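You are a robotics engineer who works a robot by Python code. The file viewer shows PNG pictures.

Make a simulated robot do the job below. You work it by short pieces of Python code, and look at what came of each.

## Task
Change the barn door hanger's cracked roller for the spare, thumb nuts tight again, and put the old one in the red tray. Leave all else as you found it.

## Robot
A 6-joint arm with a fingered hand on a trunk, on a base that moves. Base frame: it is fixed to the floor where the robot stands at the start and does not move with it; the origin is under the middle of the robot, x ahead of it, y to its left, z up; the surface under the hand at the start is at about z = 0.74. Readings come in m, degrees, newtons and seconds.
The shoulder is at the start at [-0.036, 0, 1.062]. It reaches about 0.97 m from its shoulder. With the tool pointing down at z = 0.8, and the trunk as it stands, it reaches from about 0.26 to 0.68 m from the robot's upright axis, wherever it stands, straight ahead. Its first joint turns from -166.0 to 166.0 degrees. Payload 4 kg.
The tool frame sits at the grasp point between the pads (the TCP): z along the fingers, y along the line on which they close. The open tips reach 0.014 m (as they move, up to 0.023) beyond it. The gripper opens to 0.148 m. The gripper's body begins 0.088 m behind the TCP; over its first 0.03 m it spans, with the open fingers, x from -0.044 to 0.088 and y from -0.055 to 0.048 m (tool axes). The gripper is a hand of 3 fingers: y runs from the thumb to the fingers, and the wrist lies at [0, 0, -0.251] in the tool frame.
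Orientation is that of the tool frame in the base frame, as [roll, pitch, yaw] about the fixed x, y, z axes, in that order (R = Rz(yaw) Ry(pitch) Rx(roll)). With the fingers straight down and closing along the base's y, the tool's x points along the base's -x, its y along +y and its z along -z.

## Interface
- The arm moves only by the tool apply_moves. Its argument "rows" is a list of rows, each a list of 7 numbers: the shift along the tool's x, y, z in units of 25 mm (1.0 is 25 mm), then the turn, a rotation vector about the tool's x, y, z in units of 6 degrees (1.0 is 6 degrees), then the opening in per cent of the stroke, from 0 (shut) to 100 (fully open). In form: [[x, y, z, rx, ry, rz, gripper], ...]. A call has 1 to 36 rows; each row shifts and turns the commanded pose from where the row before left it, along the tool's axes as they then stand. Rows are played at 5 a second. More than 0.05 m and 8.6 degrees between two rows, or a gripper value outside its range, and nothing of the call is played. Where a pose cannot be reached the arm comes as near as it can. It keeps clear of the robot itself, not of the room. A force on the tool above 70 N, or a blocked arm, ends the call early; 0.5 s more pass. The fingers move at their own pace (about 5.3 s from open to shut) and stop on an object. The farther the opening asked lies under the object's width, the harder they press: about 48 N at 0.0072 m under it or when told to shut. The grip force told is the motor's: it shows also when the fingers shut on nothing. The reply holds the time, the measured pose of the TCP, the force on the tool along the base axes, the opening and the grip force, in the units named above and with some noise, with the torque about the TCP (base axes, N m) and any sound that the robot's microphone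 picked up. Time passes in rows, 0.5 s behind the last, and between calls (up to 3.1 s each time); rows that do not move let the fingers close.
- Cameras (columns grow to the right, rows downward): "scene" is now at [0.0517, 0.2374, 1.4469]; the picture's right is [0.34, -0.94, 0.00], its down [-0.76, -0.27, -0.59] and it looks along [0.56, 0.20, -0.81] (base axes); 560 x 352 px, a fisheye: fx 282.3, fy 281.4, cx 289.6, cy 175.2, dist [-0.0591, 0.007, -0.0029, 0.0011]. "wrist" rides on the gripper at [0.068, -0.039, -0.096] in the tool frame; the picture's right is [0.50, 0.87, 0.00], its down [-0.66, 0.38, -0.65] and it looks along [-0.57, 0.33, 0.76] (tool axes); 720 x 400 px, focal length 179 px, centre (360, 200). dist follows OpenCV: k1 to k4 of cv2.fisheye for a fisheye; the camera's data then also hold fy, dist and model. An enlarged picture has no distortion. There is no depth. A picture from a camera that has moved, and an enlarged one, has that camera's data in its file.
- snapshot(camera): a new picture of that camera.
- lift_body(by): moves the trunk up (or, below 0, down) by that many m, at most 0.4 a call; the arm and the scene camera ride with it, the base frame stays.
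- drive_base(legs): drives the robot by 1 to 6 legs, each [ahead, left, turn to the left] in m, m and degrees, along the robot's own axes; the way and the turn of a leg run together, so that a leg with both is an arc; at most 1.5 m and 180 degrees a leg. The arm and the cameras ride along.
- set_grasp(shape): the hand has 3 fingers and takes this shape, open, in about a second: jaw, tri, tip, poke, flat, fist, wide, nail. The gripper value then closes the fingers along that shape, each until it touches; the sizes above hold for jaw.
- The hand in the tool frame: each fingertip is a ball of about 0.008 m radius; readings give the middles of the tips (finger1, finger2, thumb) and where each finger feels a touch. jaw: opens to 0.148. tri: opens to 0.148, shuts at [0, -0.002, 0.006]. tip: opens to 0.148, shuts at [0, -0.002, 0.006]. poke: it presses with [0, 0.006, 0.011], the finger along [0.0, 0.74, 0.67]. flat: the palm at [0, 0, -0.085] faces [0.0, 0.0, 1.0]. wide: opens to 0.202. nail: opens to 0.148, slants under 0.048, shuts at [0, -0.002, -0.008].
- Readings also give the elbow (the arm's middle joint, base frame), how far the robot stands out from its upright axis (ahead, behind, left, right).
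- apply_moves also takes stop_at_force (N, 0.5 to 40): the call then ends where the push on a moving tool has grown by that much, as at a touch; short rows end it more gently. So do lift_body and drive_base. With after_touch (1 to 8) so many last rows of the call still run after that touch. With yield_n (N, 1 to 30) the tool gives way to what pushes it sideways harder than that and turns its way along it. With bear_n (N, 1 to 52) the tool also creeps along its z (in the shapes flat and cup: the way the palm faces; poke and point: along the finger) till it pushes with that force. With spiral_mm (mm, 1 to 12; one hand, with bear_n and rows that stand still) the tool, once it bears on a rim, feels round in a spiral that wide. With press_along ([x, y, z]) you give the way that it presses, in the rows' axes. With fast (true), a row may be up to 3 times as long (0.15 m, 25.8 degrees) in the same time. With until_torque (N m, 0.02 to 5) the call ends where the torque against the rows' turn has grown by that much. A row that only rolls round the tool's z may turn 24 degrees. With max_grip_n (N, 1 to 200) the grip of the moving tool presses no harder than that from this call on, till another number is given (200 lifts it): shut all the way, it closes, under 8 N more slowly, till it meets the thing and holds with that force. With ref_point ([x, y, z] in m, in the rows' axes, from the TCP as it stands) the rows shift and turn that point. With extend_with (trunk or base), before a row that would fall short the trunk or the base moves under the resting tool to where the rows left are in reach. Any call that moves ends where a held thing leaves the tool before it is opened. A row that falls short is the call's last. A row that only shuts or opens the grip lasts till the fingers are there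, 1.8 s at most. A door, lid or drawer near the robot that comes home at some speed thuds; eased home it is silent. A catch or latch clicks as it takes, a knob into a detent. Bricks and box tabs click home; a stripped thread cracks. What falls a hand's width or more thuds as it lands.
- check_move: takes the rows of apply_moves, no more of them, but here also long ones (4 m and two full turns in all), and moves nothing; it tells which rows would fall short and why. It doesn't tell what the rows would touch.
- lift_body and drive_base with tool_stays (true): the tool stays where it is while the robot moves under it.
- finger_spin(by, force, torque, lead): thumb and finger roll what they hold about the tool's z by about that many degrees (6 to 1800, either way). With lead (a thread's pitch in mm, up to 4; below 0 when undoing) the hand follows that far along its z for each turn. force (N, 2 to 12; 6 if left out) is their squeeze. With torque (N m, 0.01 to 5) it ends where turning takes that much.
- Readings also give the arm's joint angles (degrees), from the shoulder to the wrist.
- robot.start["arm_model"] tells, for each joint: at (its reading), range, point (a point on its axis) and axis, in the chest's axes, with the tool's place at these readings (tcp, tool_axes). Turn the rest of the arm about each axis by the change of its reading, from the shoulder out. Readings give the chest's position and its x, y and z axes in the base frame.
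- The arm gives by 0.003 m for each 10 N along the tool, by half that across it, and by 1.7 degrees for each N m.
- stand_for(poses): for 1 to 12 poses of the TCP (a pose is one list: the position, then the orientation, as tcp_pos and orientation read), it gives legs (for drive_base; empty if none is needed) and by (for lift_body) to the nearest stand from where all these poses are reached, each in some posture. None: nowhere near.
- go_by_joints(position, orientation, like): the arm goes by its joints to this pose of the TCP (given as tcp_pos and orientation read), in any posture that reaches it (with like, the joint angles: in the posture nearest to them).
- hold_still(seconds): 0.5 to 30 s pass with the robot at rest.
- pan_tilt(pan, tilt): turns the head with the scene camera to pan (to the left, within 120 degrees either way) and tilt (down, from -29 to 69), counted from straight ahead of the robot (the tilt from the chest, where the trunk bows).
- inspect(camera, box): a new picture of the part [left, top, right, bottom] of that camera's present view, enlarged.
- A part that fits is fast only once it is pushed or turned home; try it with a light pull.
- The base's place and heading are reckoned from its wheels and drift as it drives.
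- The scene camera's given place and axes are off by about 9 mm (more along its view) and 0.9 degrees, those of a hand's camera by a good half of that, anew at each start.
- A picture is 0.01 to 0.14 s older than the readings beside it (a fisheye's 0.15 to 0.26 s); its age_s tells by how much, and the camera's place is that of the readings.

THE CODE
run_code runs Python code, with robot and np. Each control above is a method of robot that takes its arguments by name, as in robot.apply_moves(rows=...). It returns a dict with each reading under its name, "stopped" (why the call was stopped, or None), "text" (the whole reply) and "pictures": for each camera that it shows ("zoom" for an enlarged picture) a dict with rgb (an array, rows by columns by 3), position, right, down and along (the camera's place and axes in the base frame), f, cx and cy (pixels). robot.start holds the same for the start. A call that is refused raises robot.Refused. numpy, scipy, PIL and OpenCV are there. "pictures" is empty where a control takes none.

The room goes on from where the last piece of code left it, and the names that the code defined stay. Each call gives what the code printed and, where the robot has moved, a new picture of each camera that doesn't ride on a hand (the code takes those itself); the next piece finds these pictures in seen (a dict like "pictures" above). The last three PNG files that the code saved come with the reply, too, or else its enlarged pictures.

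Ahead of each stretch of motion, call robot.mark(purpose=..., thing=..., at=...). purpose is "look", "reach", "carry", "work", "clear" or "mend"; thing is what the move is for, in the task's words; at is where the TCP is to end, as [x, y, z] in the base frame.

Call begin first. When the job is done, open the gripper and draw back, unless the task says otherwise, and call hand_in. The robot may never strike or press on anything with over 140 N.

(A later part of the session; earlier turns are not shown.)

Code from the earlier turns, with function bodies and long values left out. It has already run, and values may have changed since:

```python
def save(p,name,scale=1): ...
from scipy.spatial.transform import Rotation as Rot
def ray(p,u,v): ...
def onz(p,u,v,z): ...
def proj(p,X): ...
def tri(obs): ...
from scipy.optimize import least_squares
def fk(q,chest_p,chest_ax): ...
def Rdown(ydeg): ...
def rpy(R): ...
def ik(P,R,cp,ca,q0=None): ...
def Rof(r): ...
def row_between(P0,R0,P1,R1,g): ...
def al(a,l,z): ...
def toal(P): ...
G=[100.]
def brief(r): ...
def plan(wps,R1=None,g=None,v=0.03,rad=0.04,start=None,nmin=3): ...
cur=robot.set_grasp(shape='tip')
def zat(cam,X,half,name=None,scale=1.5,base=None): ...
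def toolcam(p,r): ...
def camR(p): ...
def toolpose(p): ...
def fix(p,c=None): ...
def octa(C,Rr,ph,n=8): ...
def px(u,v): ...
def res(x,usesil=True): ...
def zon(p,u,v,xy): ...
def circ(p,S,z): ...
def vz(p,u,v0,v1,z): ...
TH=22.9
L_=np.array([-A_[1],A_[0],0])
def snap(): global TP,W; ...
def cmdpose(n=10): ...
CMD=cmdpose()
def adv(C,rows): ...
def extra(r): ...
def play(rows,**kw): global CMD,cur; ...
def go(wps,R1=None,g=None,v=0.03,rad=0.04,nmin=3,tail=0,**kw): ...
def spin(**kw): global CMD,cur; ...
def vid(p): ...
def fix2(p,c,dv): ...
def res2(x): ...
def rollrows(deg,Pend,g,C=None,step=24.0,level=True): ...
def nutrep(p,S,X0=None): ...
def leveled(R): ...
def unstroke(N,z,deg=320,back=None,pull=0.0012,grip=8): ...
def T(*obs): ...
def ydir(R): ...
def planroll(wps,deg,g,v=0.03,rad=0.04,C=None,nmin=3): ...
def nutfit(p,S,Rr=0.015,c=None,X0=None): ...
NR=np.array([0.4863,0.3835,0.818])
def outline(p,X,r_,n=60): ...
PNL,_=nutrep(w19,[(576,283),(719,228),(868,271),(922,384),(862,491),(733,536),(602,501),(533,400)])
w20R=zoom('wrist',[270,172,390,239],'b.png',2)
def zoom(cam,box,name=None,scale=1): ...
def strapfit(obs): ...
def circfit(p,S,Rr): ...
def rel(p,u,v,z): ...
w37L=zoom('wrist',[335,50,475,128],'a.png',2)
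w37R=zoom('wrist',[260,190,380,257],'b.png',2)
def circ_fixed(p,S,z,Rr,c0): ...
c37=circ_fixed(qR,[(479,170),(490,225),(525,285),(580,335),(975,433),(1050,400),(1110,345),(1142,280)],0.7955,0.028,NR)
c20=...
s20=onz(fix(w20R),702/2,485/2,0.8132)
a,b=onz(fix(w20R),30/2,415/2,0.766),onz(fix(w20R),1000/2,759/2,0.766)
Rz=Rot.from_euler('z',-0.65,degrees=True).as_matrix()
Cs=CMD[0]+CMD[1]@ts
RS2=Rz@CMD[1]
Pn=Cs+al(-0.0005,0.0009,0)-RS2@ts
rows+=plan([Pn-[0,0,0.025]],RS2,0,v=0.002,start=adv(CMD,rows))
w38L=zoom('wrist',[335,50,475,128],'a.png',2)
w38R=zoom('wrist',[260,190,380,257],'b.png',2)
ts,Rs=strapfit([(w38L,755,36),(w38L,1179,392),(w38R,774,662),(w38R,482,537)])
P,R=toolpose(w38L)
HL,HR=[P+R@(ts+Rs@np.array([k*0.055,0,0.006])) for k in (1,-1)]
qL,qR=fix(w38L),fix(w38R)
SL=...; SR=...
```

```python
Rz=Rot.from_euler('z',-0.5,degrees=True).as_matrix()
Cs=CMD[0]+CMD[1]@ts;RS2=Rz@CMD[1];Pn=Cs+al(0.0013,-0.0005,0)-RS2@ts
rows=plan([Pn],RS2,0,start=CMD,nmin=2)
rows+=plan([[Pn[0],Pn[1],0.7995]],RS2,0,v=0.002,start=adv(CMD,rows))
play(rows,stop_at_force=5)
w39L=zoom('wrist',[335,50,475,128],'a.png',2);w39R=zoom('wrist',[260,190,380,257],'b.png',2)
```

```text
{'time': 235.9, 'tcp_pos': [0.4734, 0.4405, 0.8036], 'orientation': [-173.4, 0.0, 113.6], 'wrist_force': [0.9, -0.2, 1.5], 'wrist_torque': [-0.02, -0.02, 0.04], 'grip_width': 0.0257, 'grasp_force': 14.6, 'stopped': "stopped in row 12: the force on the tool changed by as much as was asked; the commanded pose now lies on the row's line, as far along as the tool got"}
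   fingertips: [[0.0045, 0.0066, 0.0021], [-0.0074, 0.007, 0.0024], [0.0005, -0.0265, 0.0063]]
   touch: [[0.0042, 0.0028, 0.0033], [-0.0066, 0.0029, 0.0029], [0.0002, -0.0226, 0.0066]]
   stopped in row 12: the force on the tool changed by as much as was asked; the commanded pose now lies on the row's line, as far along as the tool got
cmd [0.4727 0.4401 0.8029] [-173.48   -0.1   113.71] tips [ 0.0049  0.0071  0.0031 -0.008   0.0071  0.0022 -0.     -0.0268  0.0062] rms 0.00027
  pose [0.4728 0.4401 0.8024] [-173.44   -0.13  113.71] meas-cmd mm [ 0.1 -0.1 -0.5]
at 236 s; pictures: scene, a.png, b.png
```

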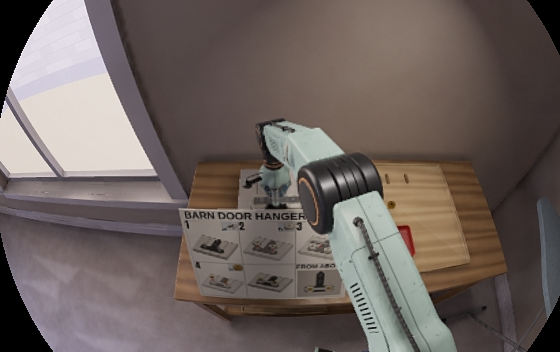

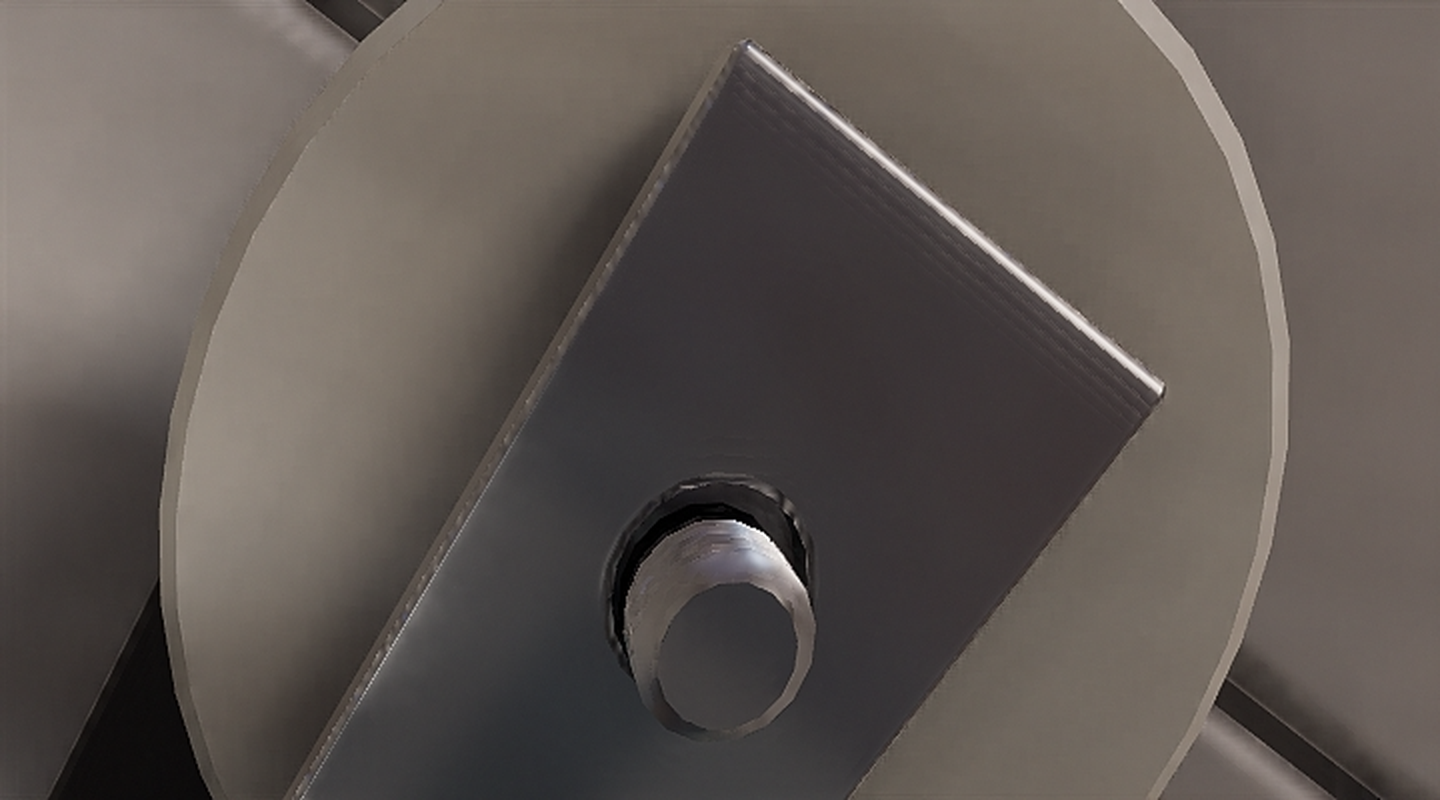

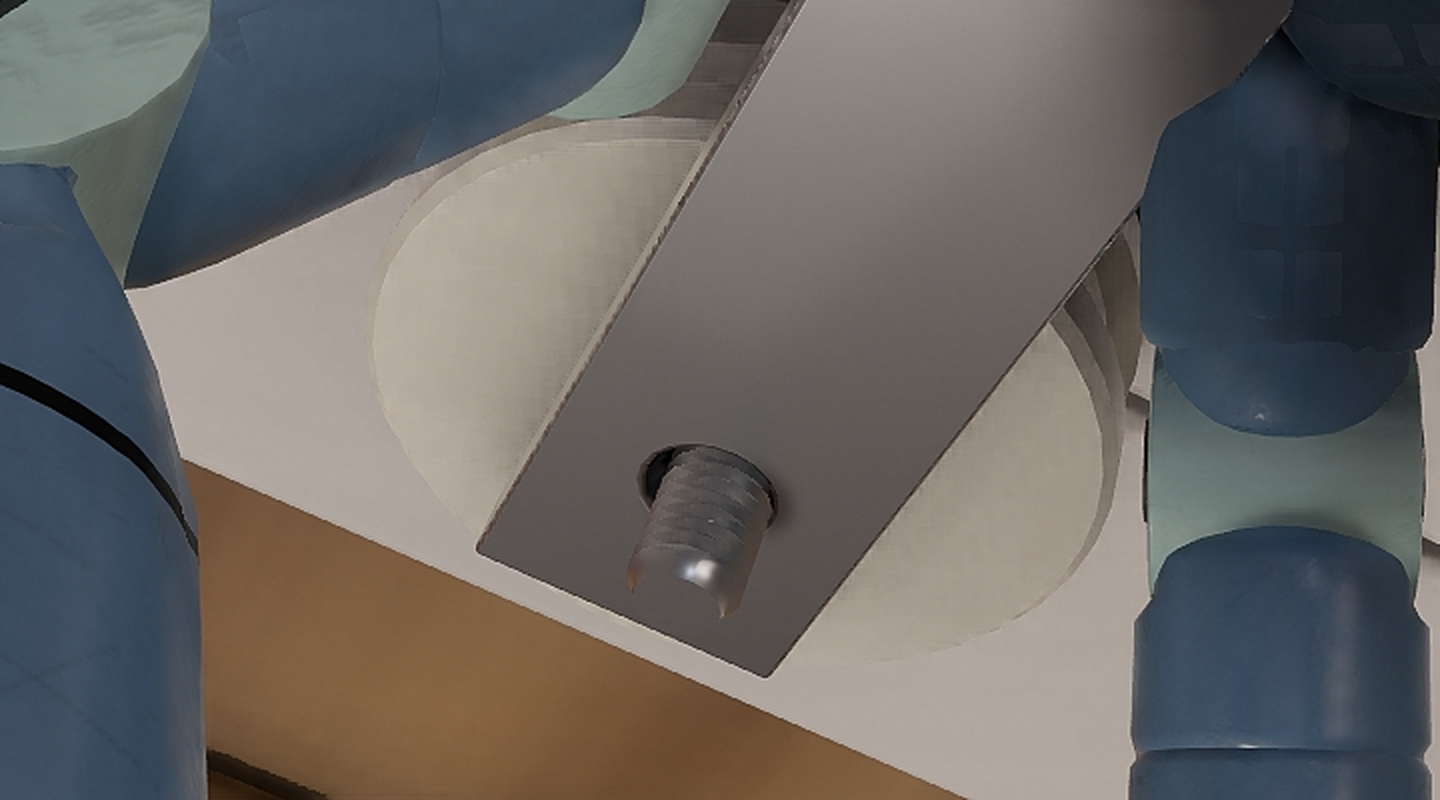

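```python
strapfit([(w39L,747,34),(w39L,1171,389),(w39R,767,680),(w39R,473,551)])
robot.mark(purpose='clear',thing='strap of the hanger',at=list(CMD[0]))
play([[0,0,0,0,0,0,31]])
robot.mark(purpose='reach',thing='left thumb nut',at=list(PNL+[0,0,0.002]))
rows=plan([CMD[0]+[0,0,0.014]],CMD[1],31,start=CMD,nmin=2)[:2]
C1=adv(CMD,rows)
rows+=plan([[C1[0][0],C1[0][1],0.868],[PNL[0],PNL[1],0.85],[PNL[0],PNL[1],0.779]],Rdown(TH+70.2),28,v=0.026,rad=0.04,start=C1)
play(rows);print(cur['joint angles'])
w40=zat('wrist',PNL,45,'a.png',2,fix(W))
s40=zoom('scene',[245,165,305,220],'c.png',2)
```

```text
strap in tool [-0.0015 -0.0102  0.0006] rot [-6.24 -0.1   1.06] fit 1.1 holes world [array([0.4428, 0.4854, 0.8029]), array([0.4852, 0.3838, 0.803 ])]
{'time': 237.2, 'tcp_pos': [0.4696, 0.4407, 0.8019], 'orientation': [-173.3, -0.2, 113.6], 'wrist_force': [0.0, -0.2, -0.3], 'wrist_torque': [0.03, 0.0, 0.0], 'grip_width': 0.0473, 'grasp_force': 0.0, 'stopped': None}
   mean force: [0.68, -0.15, 0.36]
   fingertips: [[0.0264, 0.0159, 0.0057], [-0.0271, 0.016, 0.0057], [-0.0002, -0.0314, 0.0058]]
   touch: [[0.0329, 0.0112, 0.0057], -, -]
  pose [0.4717 0.4393 0.8027] [-173.37   -0.11  113.47] meas-cmd mm [-1.  -0.9 -0.2]
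{'time': 241.0, 'tcp_pos': [0.5664, 0.1729, 0.7783], 'orientation': [180.0, -0.2, -176.9], 'wrist_force': [-0.5, -0.3, 0.1], 'wrist_torque': [0.01, 0.01, -0.01], 'grip_width': 0.0397, 'grasp_force': 0.0, 'stopped': None}
   fingertips: [[0.0251, 0.0139, 0.0067], [-0.0247, 0.0136, 0.0057], [-0.0004, -0.0287, 0.0061]]
  pose [0.5664 0.1707 0.779 ] [ 179.91   -0.07 -176.99] meas-cmd mm [ 0.1 -0.2 -0. ]
[-16.4, 62.6, 0.0, 75.8, -1.9, 37.8, -75.2]
at 241 s; pictures: scene, a.png, c.png
```

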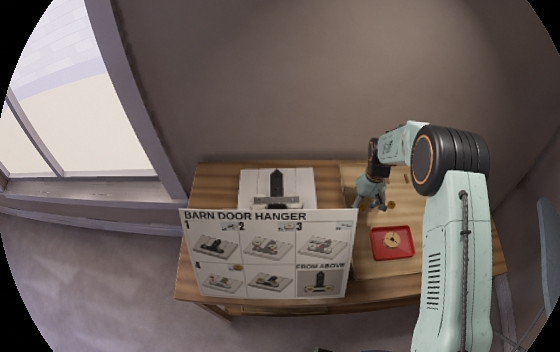

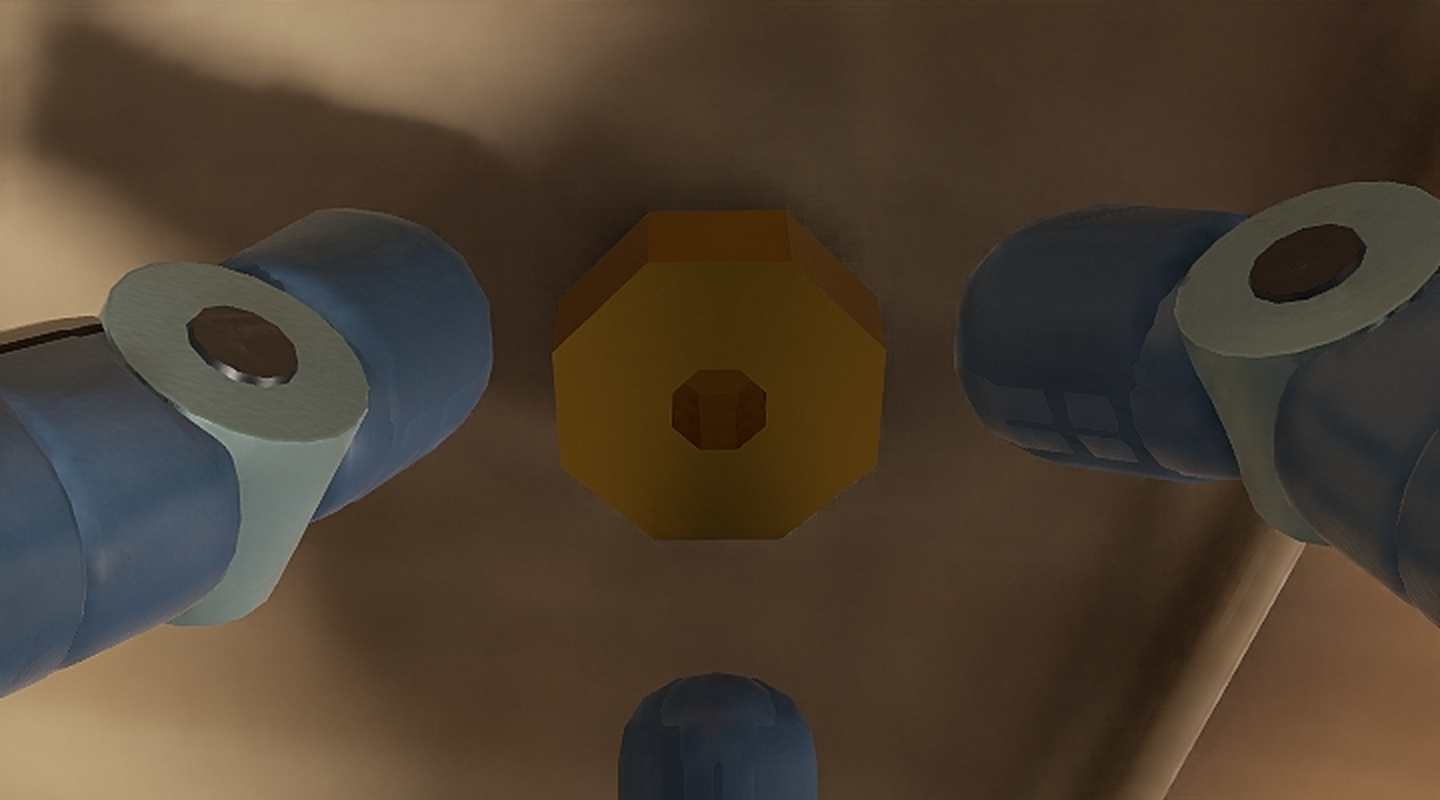

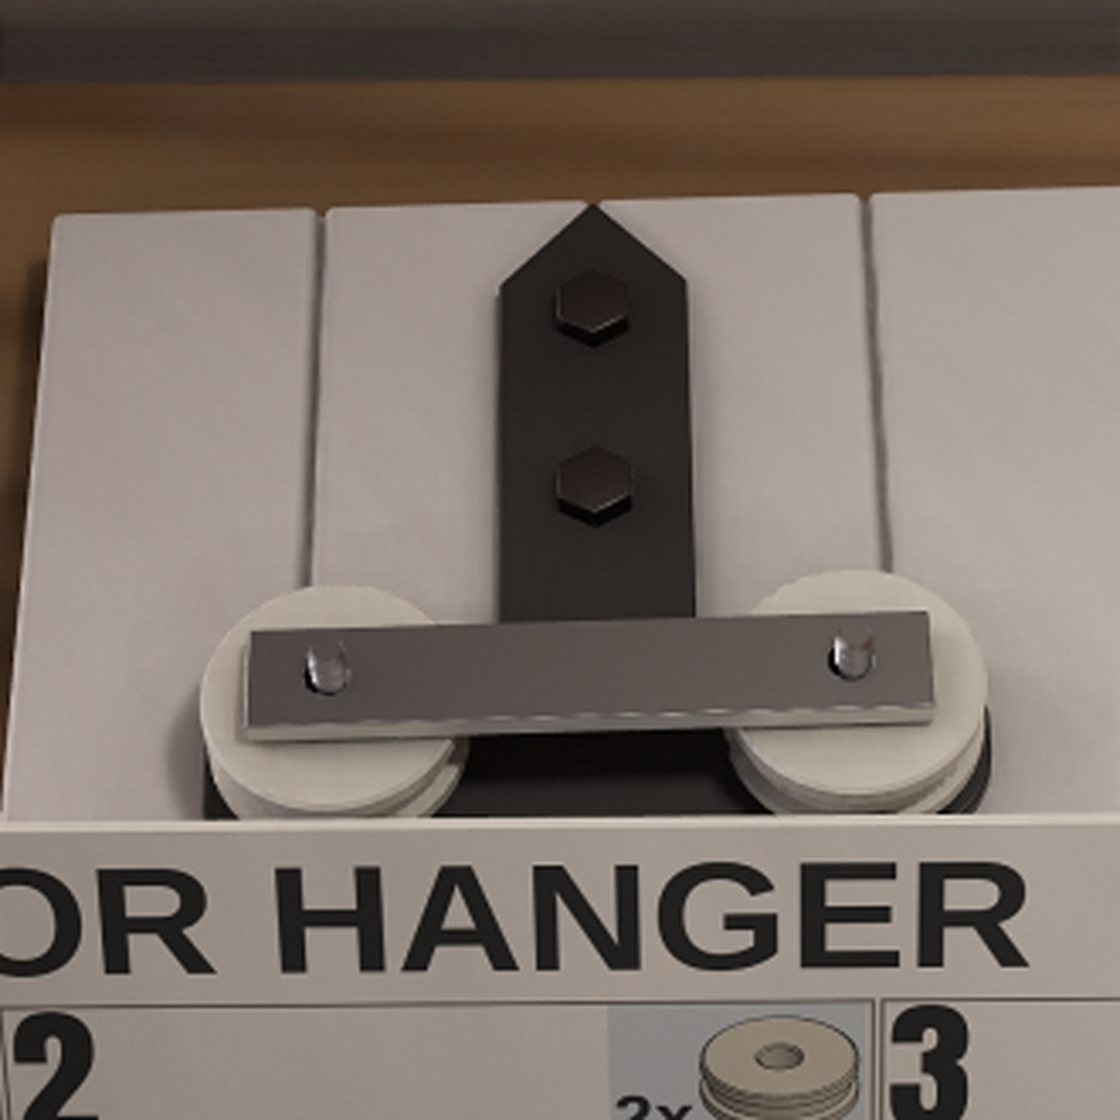

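```python
C,_=nutrep(w40,[(552,353),(647,263),(791,262),(887,351),(877,466),(783,539),(656,540),(561,467)])
go([[C[0],C[1],C[2]+0.002]],g=25,v=0.006)
play([[0,0,0,0,0,0,0]]*2,max_grip_n=9)
w41=zat('wrist',TP[0],45,'b.png',2,fix(W))
NL=np.array([0.4433,0.4850,0.8175])
robot.mark(purpose='carry',thing='left thumb nut',at=[NL[0],NL[1],0.824])
play(planroll([[C[0],C[1],0.85],[NL[0],NL[1],0.868],[NL[0],NL[1],0.834]],-118,0,v=0.026,rad=0.04));print(cur['joint angles'])
w42f=W;save(W,'c.png',2)
w42=zat('wrist',TP[0]-[0,0,0.012],45,'a.png',2,fix(W))
```

```text
nut [0.5662 0.1707 0.7594] 10.8 fit 0.6 in tool [ 0.0002 -0.      0.0196]
{'time': 242.1, 'tcp_pos': [0.5655, 0.1718, 0.7625], 'orientation': [-180.0, -0.1, -177.0], 'wrist_force': [0.0, -0.1, 0.4], 'wrist_torque': [0.0, 0.02, 0.01], 'grip_width': 0.0375, 'grasp_force': 0.1, 'stopped': None}
   fingertips: [[0.0242, 0.0128, 0.0056], [-0.0228, 0.0132, 0.006], [-0.0002, -0.027, 0.0055]]
  pose [0.5656 0.1705 0.7614] [-180.    -0.2 -177. ] meas-cmd mm [-0.6 -0.3  0. ]
{'time': 243.2, 'tcp_pos': [0.5655, 0.1719, 0.7621], 'orientation': [-180.0, -0.1, -177.0], 'wrist_force': [-0.3, 0.1, -0.8], 'wrist_torque': [0.04, -0.03, -0.01], 'grip_width': 0.025, 'grasp_force': 6.7, 'stopped': None}
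   mean force: [-0.11, -0.27, 0.16]
   fingertips: [[0.0172, 0.0098, 0.0061], [-0.0179, 0.0095, 0.0059], [-0.0001, -0.0202, 0.0051]]
   touch: [[0.0122, 0.008, 0.0061], [-0.0129, 0.007, 0.0065], [-0.0009, -0.0144, 0.0053]]
  pose [0.5656 0.1705 0.7609] [ 179.99   -0.16 -177.  ] meas-cmd mm [-0.6 -0.2 -0.4]
{'time': 247.1, 'tcp_pos': [0.4432, 0.4851, 0.833], 'orientation': [179.9, 0.2, -59.1], 'wrist_force': [0.0, 0.5, -0.5], 'wrist_torque': [-0.01, 0.02, 0.01], 'grip_width': 0.0264, 'grasp_force': 6.3, 'stopped': None}
   fingertips: [[0.0172, 0.0098, 0.0061], [-0.0186, 0.009, 0.0042], [0.0004, -0.0198, 0.0047]]
   touch: [[0.0115, 0.0075, 0.0059], [-0.0127, 0.0065, 0.0046], [-0.0022, -0.0155, 0.0053]]
  pose [0.4433 0.4845 0.8326] [179.9    0.19 -59.09] meas-cmd mm [-0.  -0.5 -1.4]
[-46.8, 66.5, 0.0, 57.9, -3.6, 52.8, -162.1]
at 247 s; pictures: scene, b.png, c.png, a.png
```

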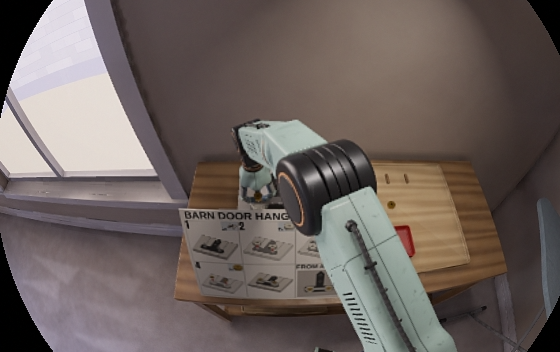

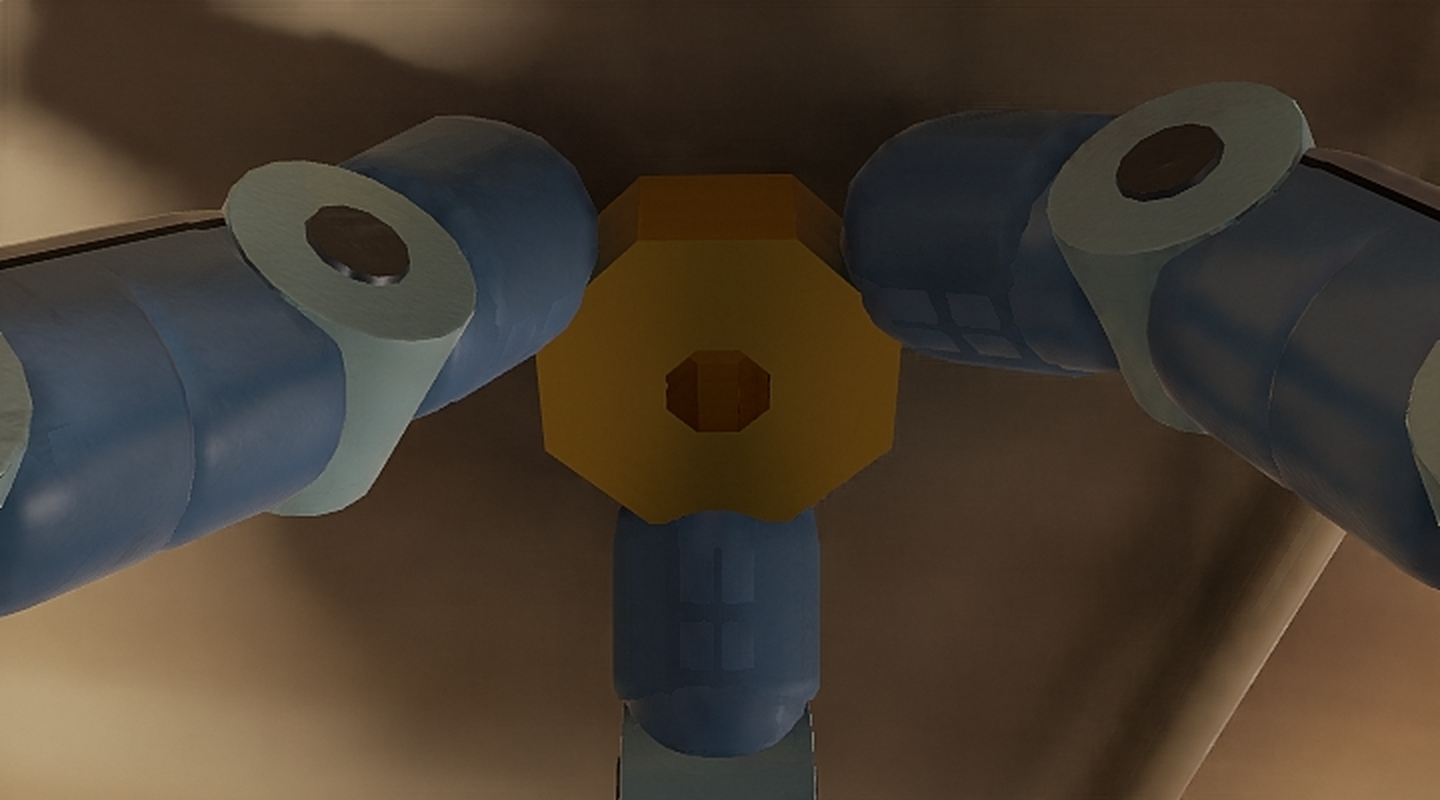

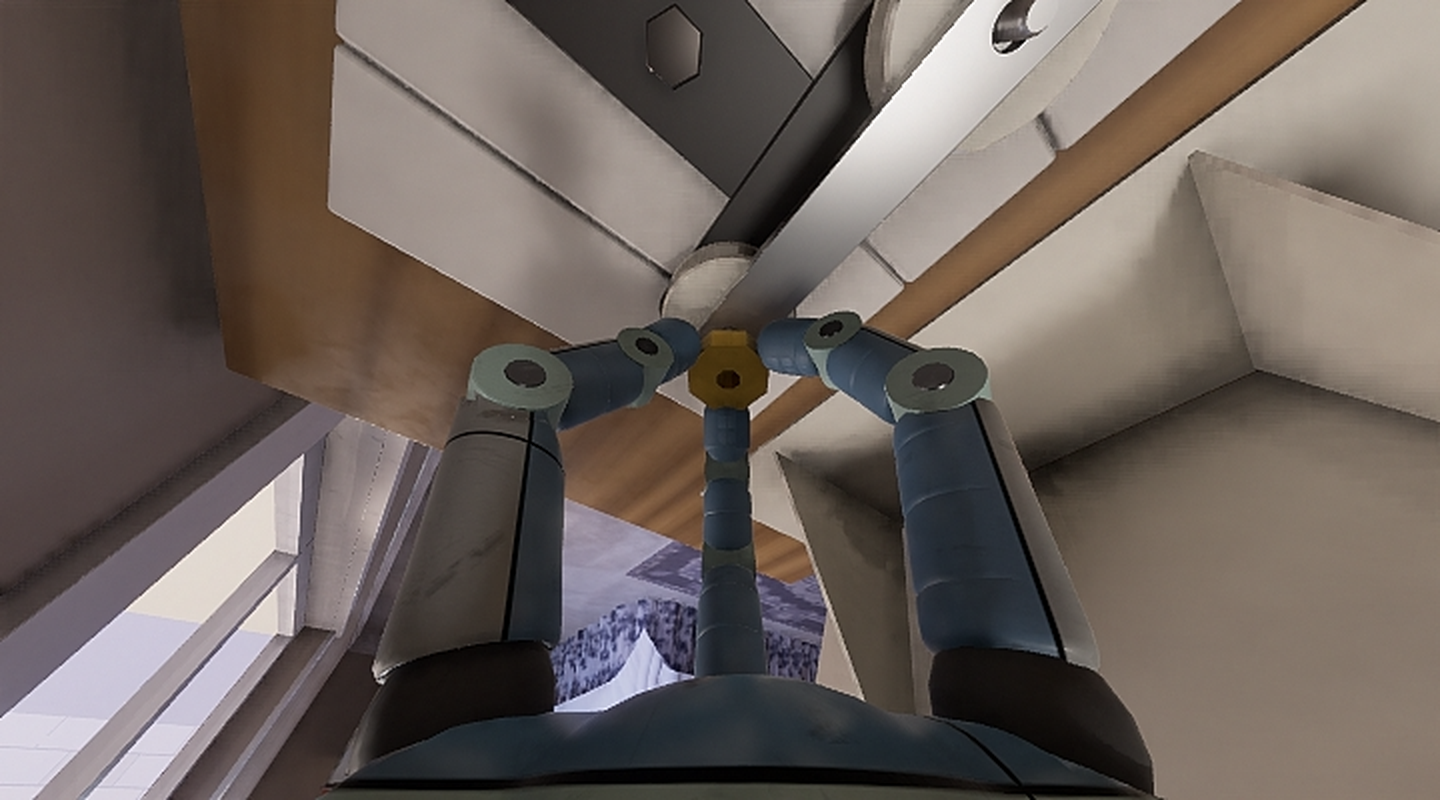

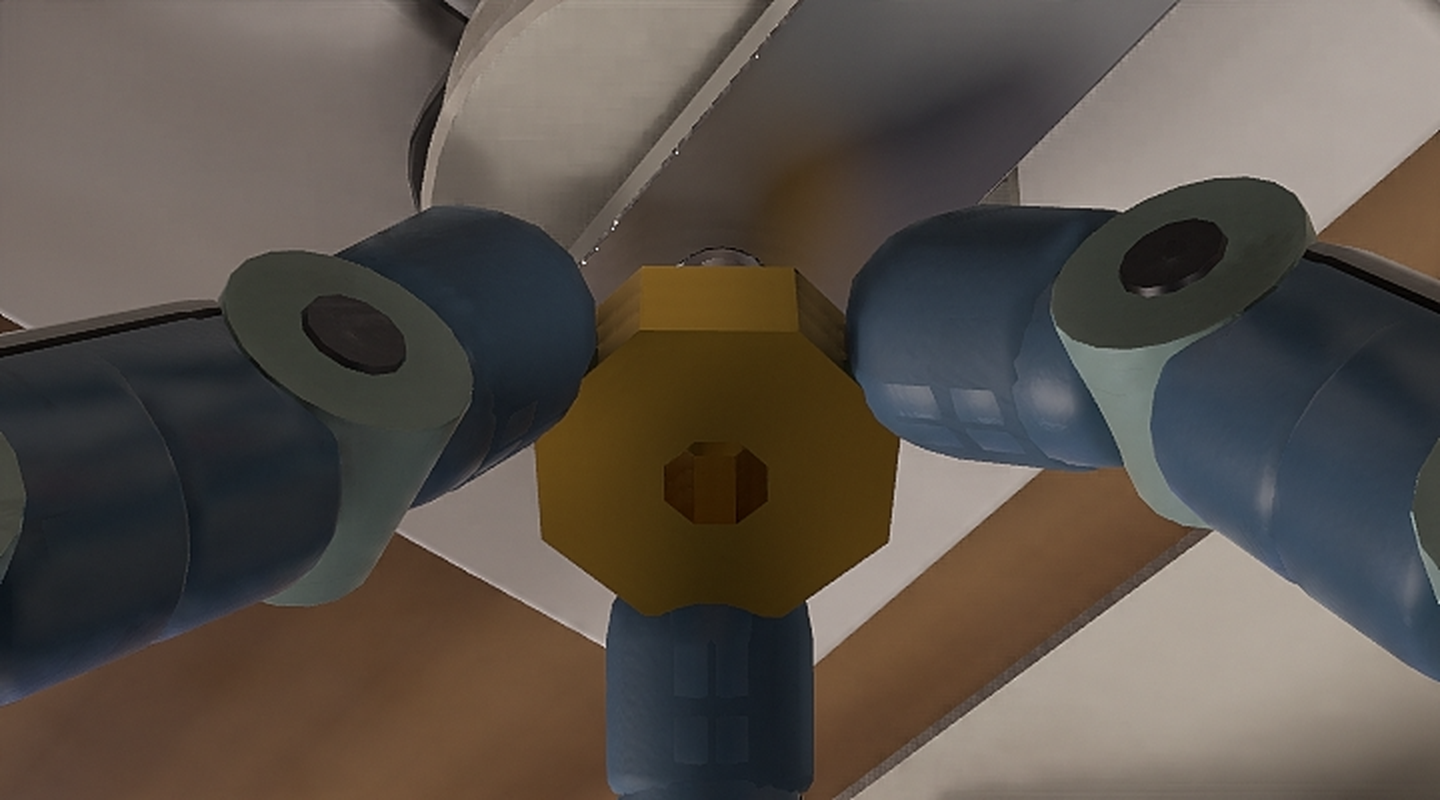

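```python
C,inT=nutrep(w42,[None,(638,331),(799,332),None,(889,541),(782,618),(645,616),(541,539)])
w42a=zoom('wrist',[450,0,570,67],'a.png',2)
w42b=zoom('wrist',[304,118,424,185],'b.png',2)
q=fix(w42)
print('hole',circ_fixed(q,[(677,265),(695,252),(720,246),(745,251),(764,265)],0.803,0.005,NL))
```

```text
nut [0.4427 0.4853 0.8306] 37.9 fit 0.7 in tool [-0.001   0.0001  0.002 ]
hole (array([0.4425, 0.4847]), array([-0., -0.,  0.,  0., -0.]))
at 247 s; pictures: a.png, b.png
```

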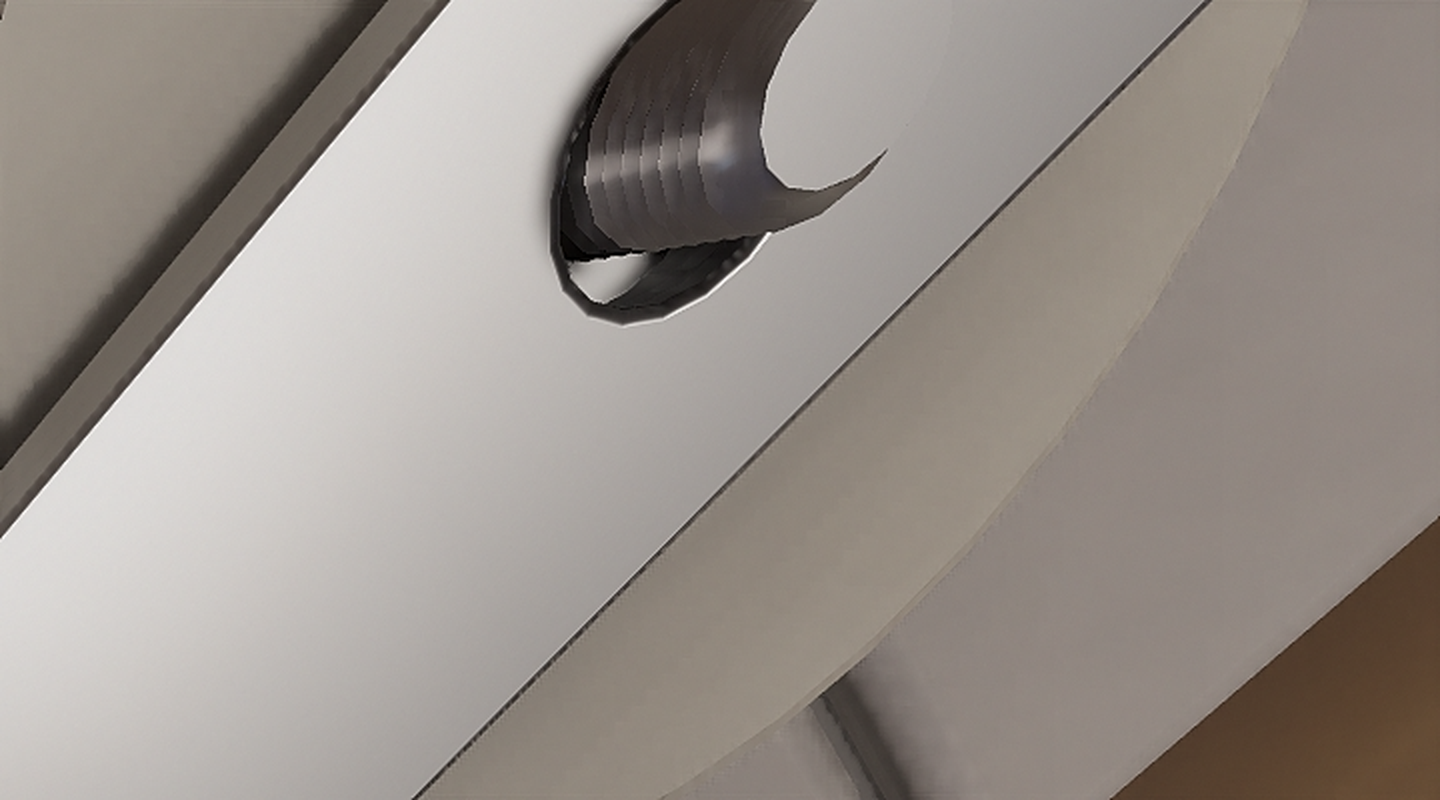

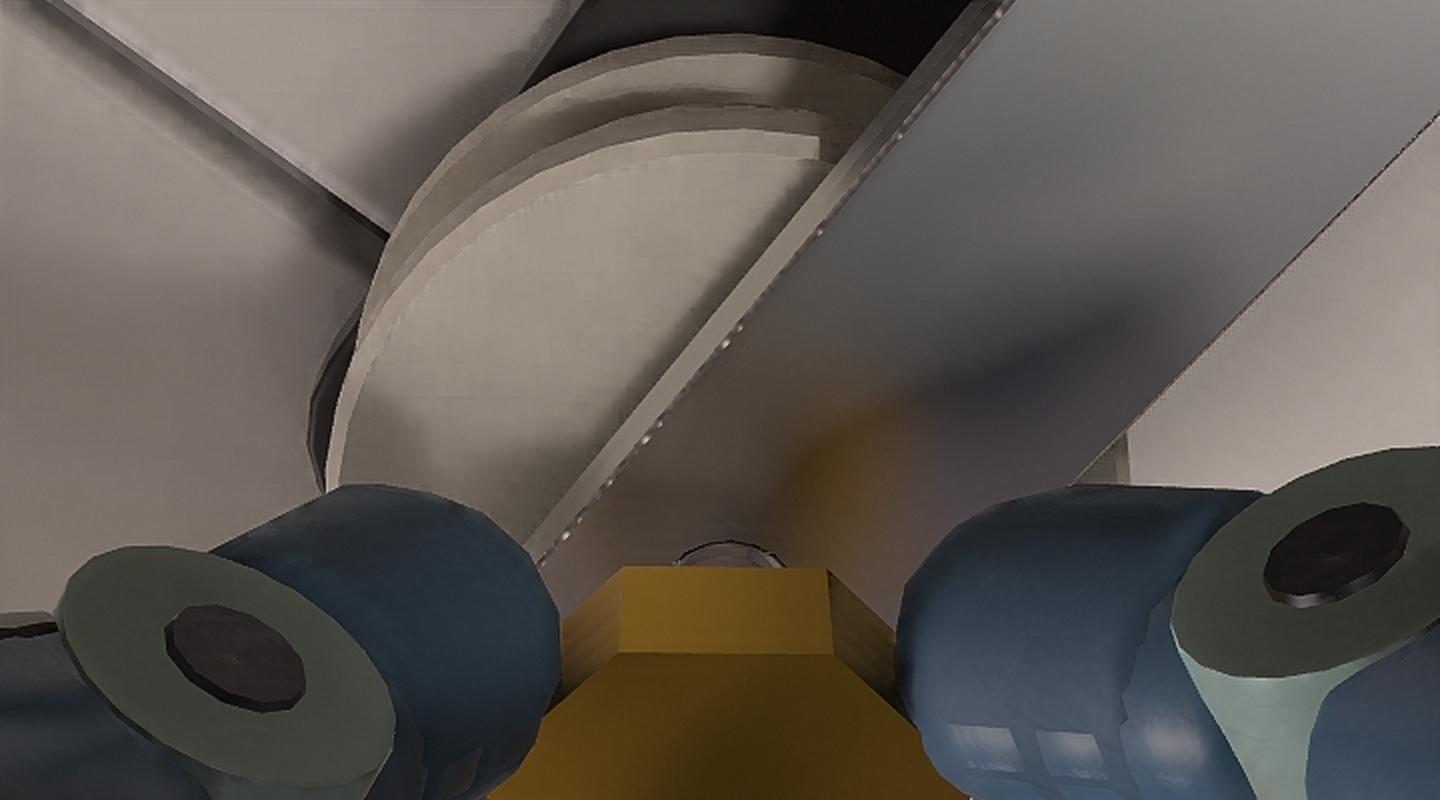

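```python
qa,qb=fix(w42a),fix(w42b)
Cr,_=circfit(w42b,[(326,480),(335,410),(375,320),(440,245),(520,183),(620,141),(730,128),(810,136),(1129,450)],0.028)
dz=Cr[2]-0.7955;print(dz)
for z in (0.8132,0.8132+dz):
    sr=circ_fixed(qa,[(813,3),(780,50),(762,110),(765,165),(785,187),(820,190),(860,170),(935,70)],z,0.003,NR);print(sr,sr[0]+0.110*L_[:2])
for z in (0.803,0.803+dz):
    h=circ_fixed(qb,[(672,566),(700,546),(730,540),(760,547),(783,566)],z,0.005,NL)[0];print('hole',h,h+al(0.0005,-0.0006,0)[:2])
print(C)
```

```text
circle [0.443  0.4843 0.7946] 9e-05 in tool [0.0002 0.0002 0.038 ]
-0.0009306980501234685
(array([0.4861, 0.3834]), array([-0.    ,  0.    , -0.0001, -0.    ,  0.    ,  0.    , -0.    ,
       -0.0001])) [0.4433 0.4847]
(array([0.4859, 0.3828]), array([ 0.    ,  0.    , -0.0001, -0.    ,  0.    ,  0.    ,  0.    ,
       -0.    ])) [0.4431 0.4842]
hole [0.4424 0.4848] [0.4431 0.4844]
hole [0.4419 0.485 ] [0.4426 0.4846]
[0.4427 0.4853 0.8306]
at 247 s; pictures: none, as the robot has not moved
```

```python
Pn=CMD[0]+[0.0003,-0.0008,0]
go([Pn-[0,0,0.002],[Pn[0],Pn[1],0.820]],v=0.0016,rad=0.001,stop_at_force=3)
w43=zat('wrist',TP[0]-[0,0,0.005],45,'a.png',2,fix(W))
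```

```text
{'time': 249.1, 'tcp_pos': [0.4431, 0.4839, 0.8258], 'orientation': [180.0, 0.2, -59.2], 'wrist_force': [0.3, 0.1, 0.1], 'wrist_torque': [0.03, -0.01, -0.01], 'grip_width': 0.0253, 'grasp_force': 8.4, 'stopped': "stopped in row 8: the force on the tool changed by as much as was asked; the commanded pose now lies on the row's line, as far along as the tool got"}
   fingertips: [[0.0172, 0.0098, 0.0061], [-0.0184, 0.0104, 0.0058], [-0.0003, -0.0201, 0.0064]]
   touch: [[0.0104, 0.0083, 0.0057], [-0.0135, 0.0078, 0.0054], [-0.0011, -0.0143, 0.0057]]
   stopped in row 8: the force on the tool changed by as much as was asked; the commanded pose now lies on the row's line, as far along as the tool got
cmd [0.4438 0.4844 0.8253] [-179.95    0.01  -58.91] tips [ 0.017   0.01    0.0061 -0.0181  0.0102  0.006  -0.     -0.02    0.0059] rms 0.00023
  pose [0.4442 0.4841 0.8243] [179.95   0.31 -59.  ] meas-cmd mm [ 0.3 -0.3 -1. ]
at 249 s; pictures: scene, a.png
```

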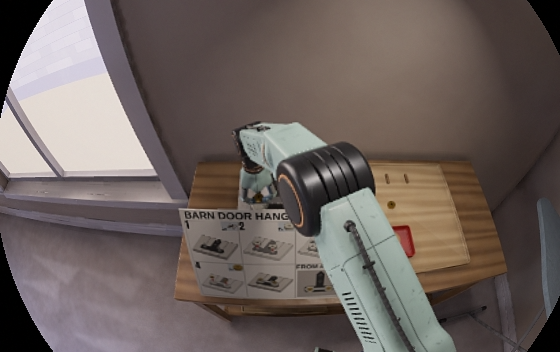

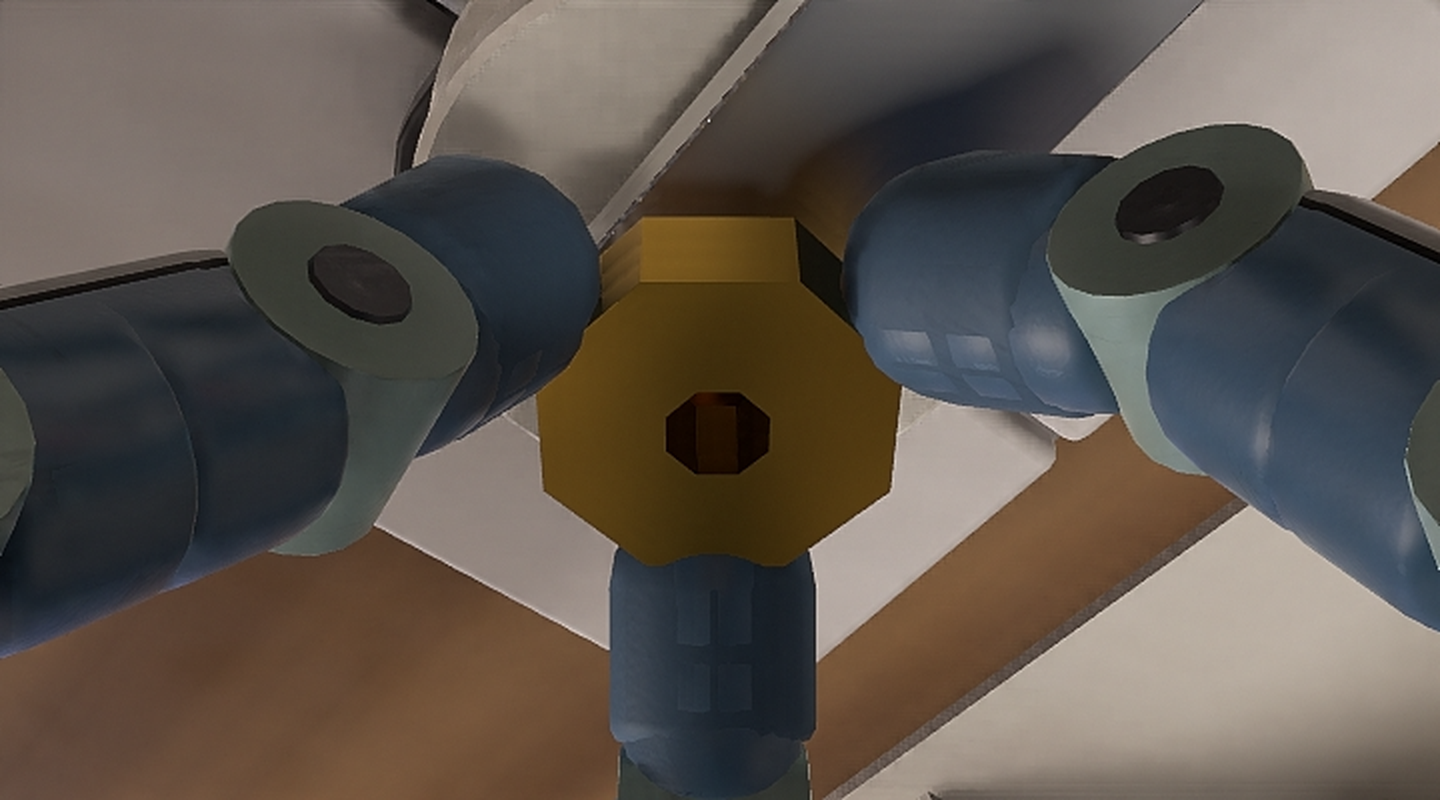

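```python
nutrep(w43,[None,(639,281),(800,282),None,(891,491),(784,567),(648,566),(544,490)])
robot.mark(purpose='work',thing='left thumb nut',at=[NL[0],NL[1],0.8195])
rows=[row_between(CMD[0],CMD[1],CMD[0]-[0,0,0.0012],leveled(CMD[1]),0)]
rows+=rollrows(315,[NL[0],NL[1],CMD[0][2]-0.0022],0,adv(CMD,rows))+[[0,0,0,0,0,0,0]]*2
play(rows,until_torque=0.15);print(cur['joint angles'])
w44=zat('wrist',TP[0]-[0,0,0.005],45,'a.png',2,fix(W))
```

```text
nut [0.4433 0.4848 0.8223] 38.4 fit 0.5 in tool [-0.001   0.0003  0.002 ]
{'time': 252.7, 'tcp_pos': [0.4436, 0.4844, 0.8238], 'orientation': [-179.9, 0.2, -13.9], 'wrist_force': [0.2, 0.2, 2.6], 'wrist_torque': [0.01, -0.01, 0.0], 'grip_width': 0.0254, 'grasp_force': 9.2, 'stopped': None}
   mean force: [1.3, 0.06, 2.47]
   fingertips: [[0.0169, 0.0084, 0.0052], [-0.0166, 0.0096, 0.0048], [-0.0006, -0.0203, 0.0048]]
   touch: [[0.0115, 0.0082, 0.0063], [-0.0125, 0.0071, 0.0042], [-0.0009, -0.0139, 0.0058]]
cmd [0.443  0.4851 0.8228] [179.93   0.07 -13.9 ] tips [ 0.0171  0.0091  0.0059 -0.017   0.01    0.0049 -0.     -0.0199  0.0049] rms 0.00028
  pose [0.443  0.4849 0.8231] [-179.83    0.13  -13.95] meas-cmd mm [ 0.  -0.3  0.3]
[-46.7, 67.5, 0.0, 57.4, -3.7, 52.1, 152.7]
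at 253 s; pictures: scene, a.png
```

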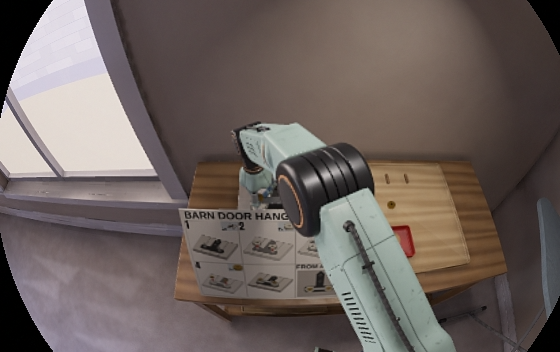

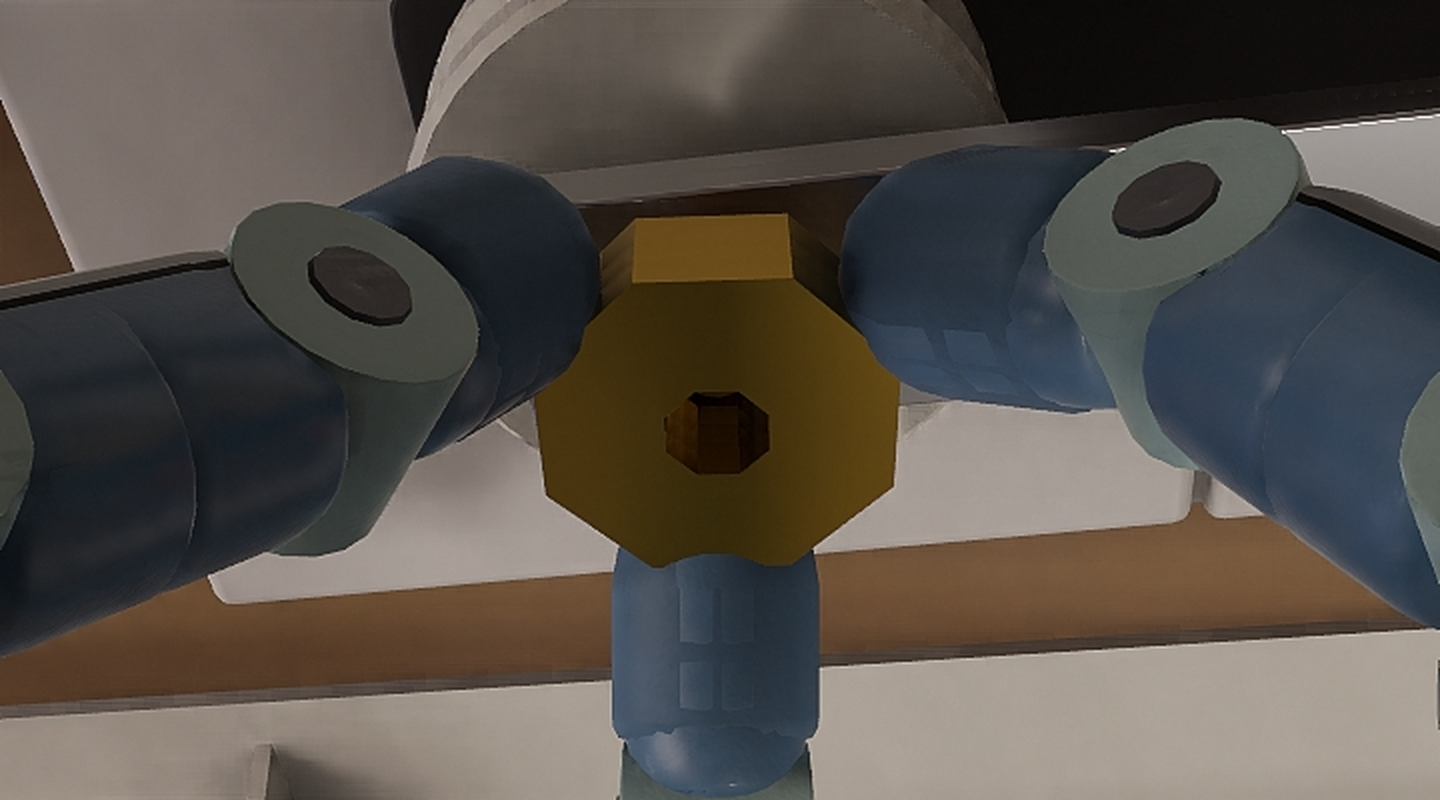

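```python
nutrep(w44,[None,(632,282),(793,278),None,(895,486),(793,565),(656,568),(547,494)])
def quiet(rows,**kw):
    global cur,CMD
    cur=robot.apply_moves(rows=rows,**kw);G[0]=rows[-1][6];snap()
    CMD=cmdpose() if cur['stopped'] else adv(CMD,rows)
    if cur['stopped']: print(cur['text'])
def tstroke(N,z,deg=315,back=None,push=0.0005,tq=0.15,grip=9,step=24.):
    back=(-162-cur['joint angles'][6]) if back is None else back
    rows=[[0,0,0,0,0,0,25],row_between(CMD[0],CMD[1],CMD[0],leveled(CMD[1]),25)]
    rows+=rollrows(back,[N[0],N[1],z],25,adv(CMD,rows))+[[0,0,0,0,0,0,0]]
    quiet(rows,max_grip_n=grip);j0=cur['joint angles'][6]
    play(rollrows(deg,[N[0],N[1],z-deg/360*0.001-push],0,step=step),until_torque=tq)
    print('turned',cur['joint angles'][6]-j0)
    return z-deg/360*0.001
zc=tstroke(NL,0.8232,back=-315,push=0.001)
if not cur['stopped']: zc=tstroke(NL,zc,back=-315)
w45=zat('wrist',TP[0]-[0,0,0.005],33,'a.png',2,fix(W))
```

```text
nut [0.4422 0.4847 0.8213] 40.7 fit 0.8 in tool [-0.0008  0.0003  0.0018]
{'time': 261.8, 'tcp_pos': [0.443, 0.4848, 0.8221], 'orientation': [179.9, 0.0, -14.2], 'wrist_force': [1.2, -0.4, 0.9], 'wrist_torque': [0.0, -0.01, 0.0], 'grip_width': 0.026, 'grasp_force': 6.2, 'stopped': None}
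   fingertips: [[0.0171, 0.01, 0.0057], [-0.0168, 0.0092, 0.0061], [-0.0006, -0.0203, 0.0048]]
   touch: [[0.0104, 0.0076, 0.0047], [-0.0125, 0.0066, 0.0064], [-0.0012, -0.0144, 0.0045]]
cmd [0.4433 0.485  0.821 ] [179.97  -0.08 -13.93] tips [ 0.0168  0.0101  0.0049 -0.0171  0.0102  0.0059  0.0001 -0.0198  0.0048] rms 0.00027
  pose [0.4444 0.4852 0.8213] [179.86   0.07 -14.11] meas-cmd mm [1.1 0.3 0.3]
turned 315.2
{'time': 270.8, 'tcp_pos': [0.4422, 0.4853, 0.8208], 'orientation': [-180.0, 0.1, -14.0], 'wrist_force': [0.7, -1.8, 0.5], 'wrist_torque': [-0.05, 0.0, 0.04], 'grip_width': 0.0268, 'grasp_force': 9.0, 'stopped': None}
   fingertips: [[0.0171, 0.0096, 0.006], [-0.0173, 0.0096, 0.0054], [-0.0006, -0.0203, 0.0048]]
   touch: [[0.0112, 0.0086, 0.0057], [-0.012, 0.0067, 0.0052], [-0.001, -0.0139, 0.0049]]
cmd [0.4431 0.485  0.8214] [-179.97    0.05  -13.93] tips [ 0.017   0.0099  0.006  -0.0171  0.01    0.0051 -0.0002 -0.0199  0.005 ] rms 0.0003
  pose [0.4442 0.485  0.821 ] [179.99   0.04 -13.86] meas-cmd mm [ 1.1 -0.  -0.4]
turned 315.3
at 271 s; pictures: scene, a.png
```

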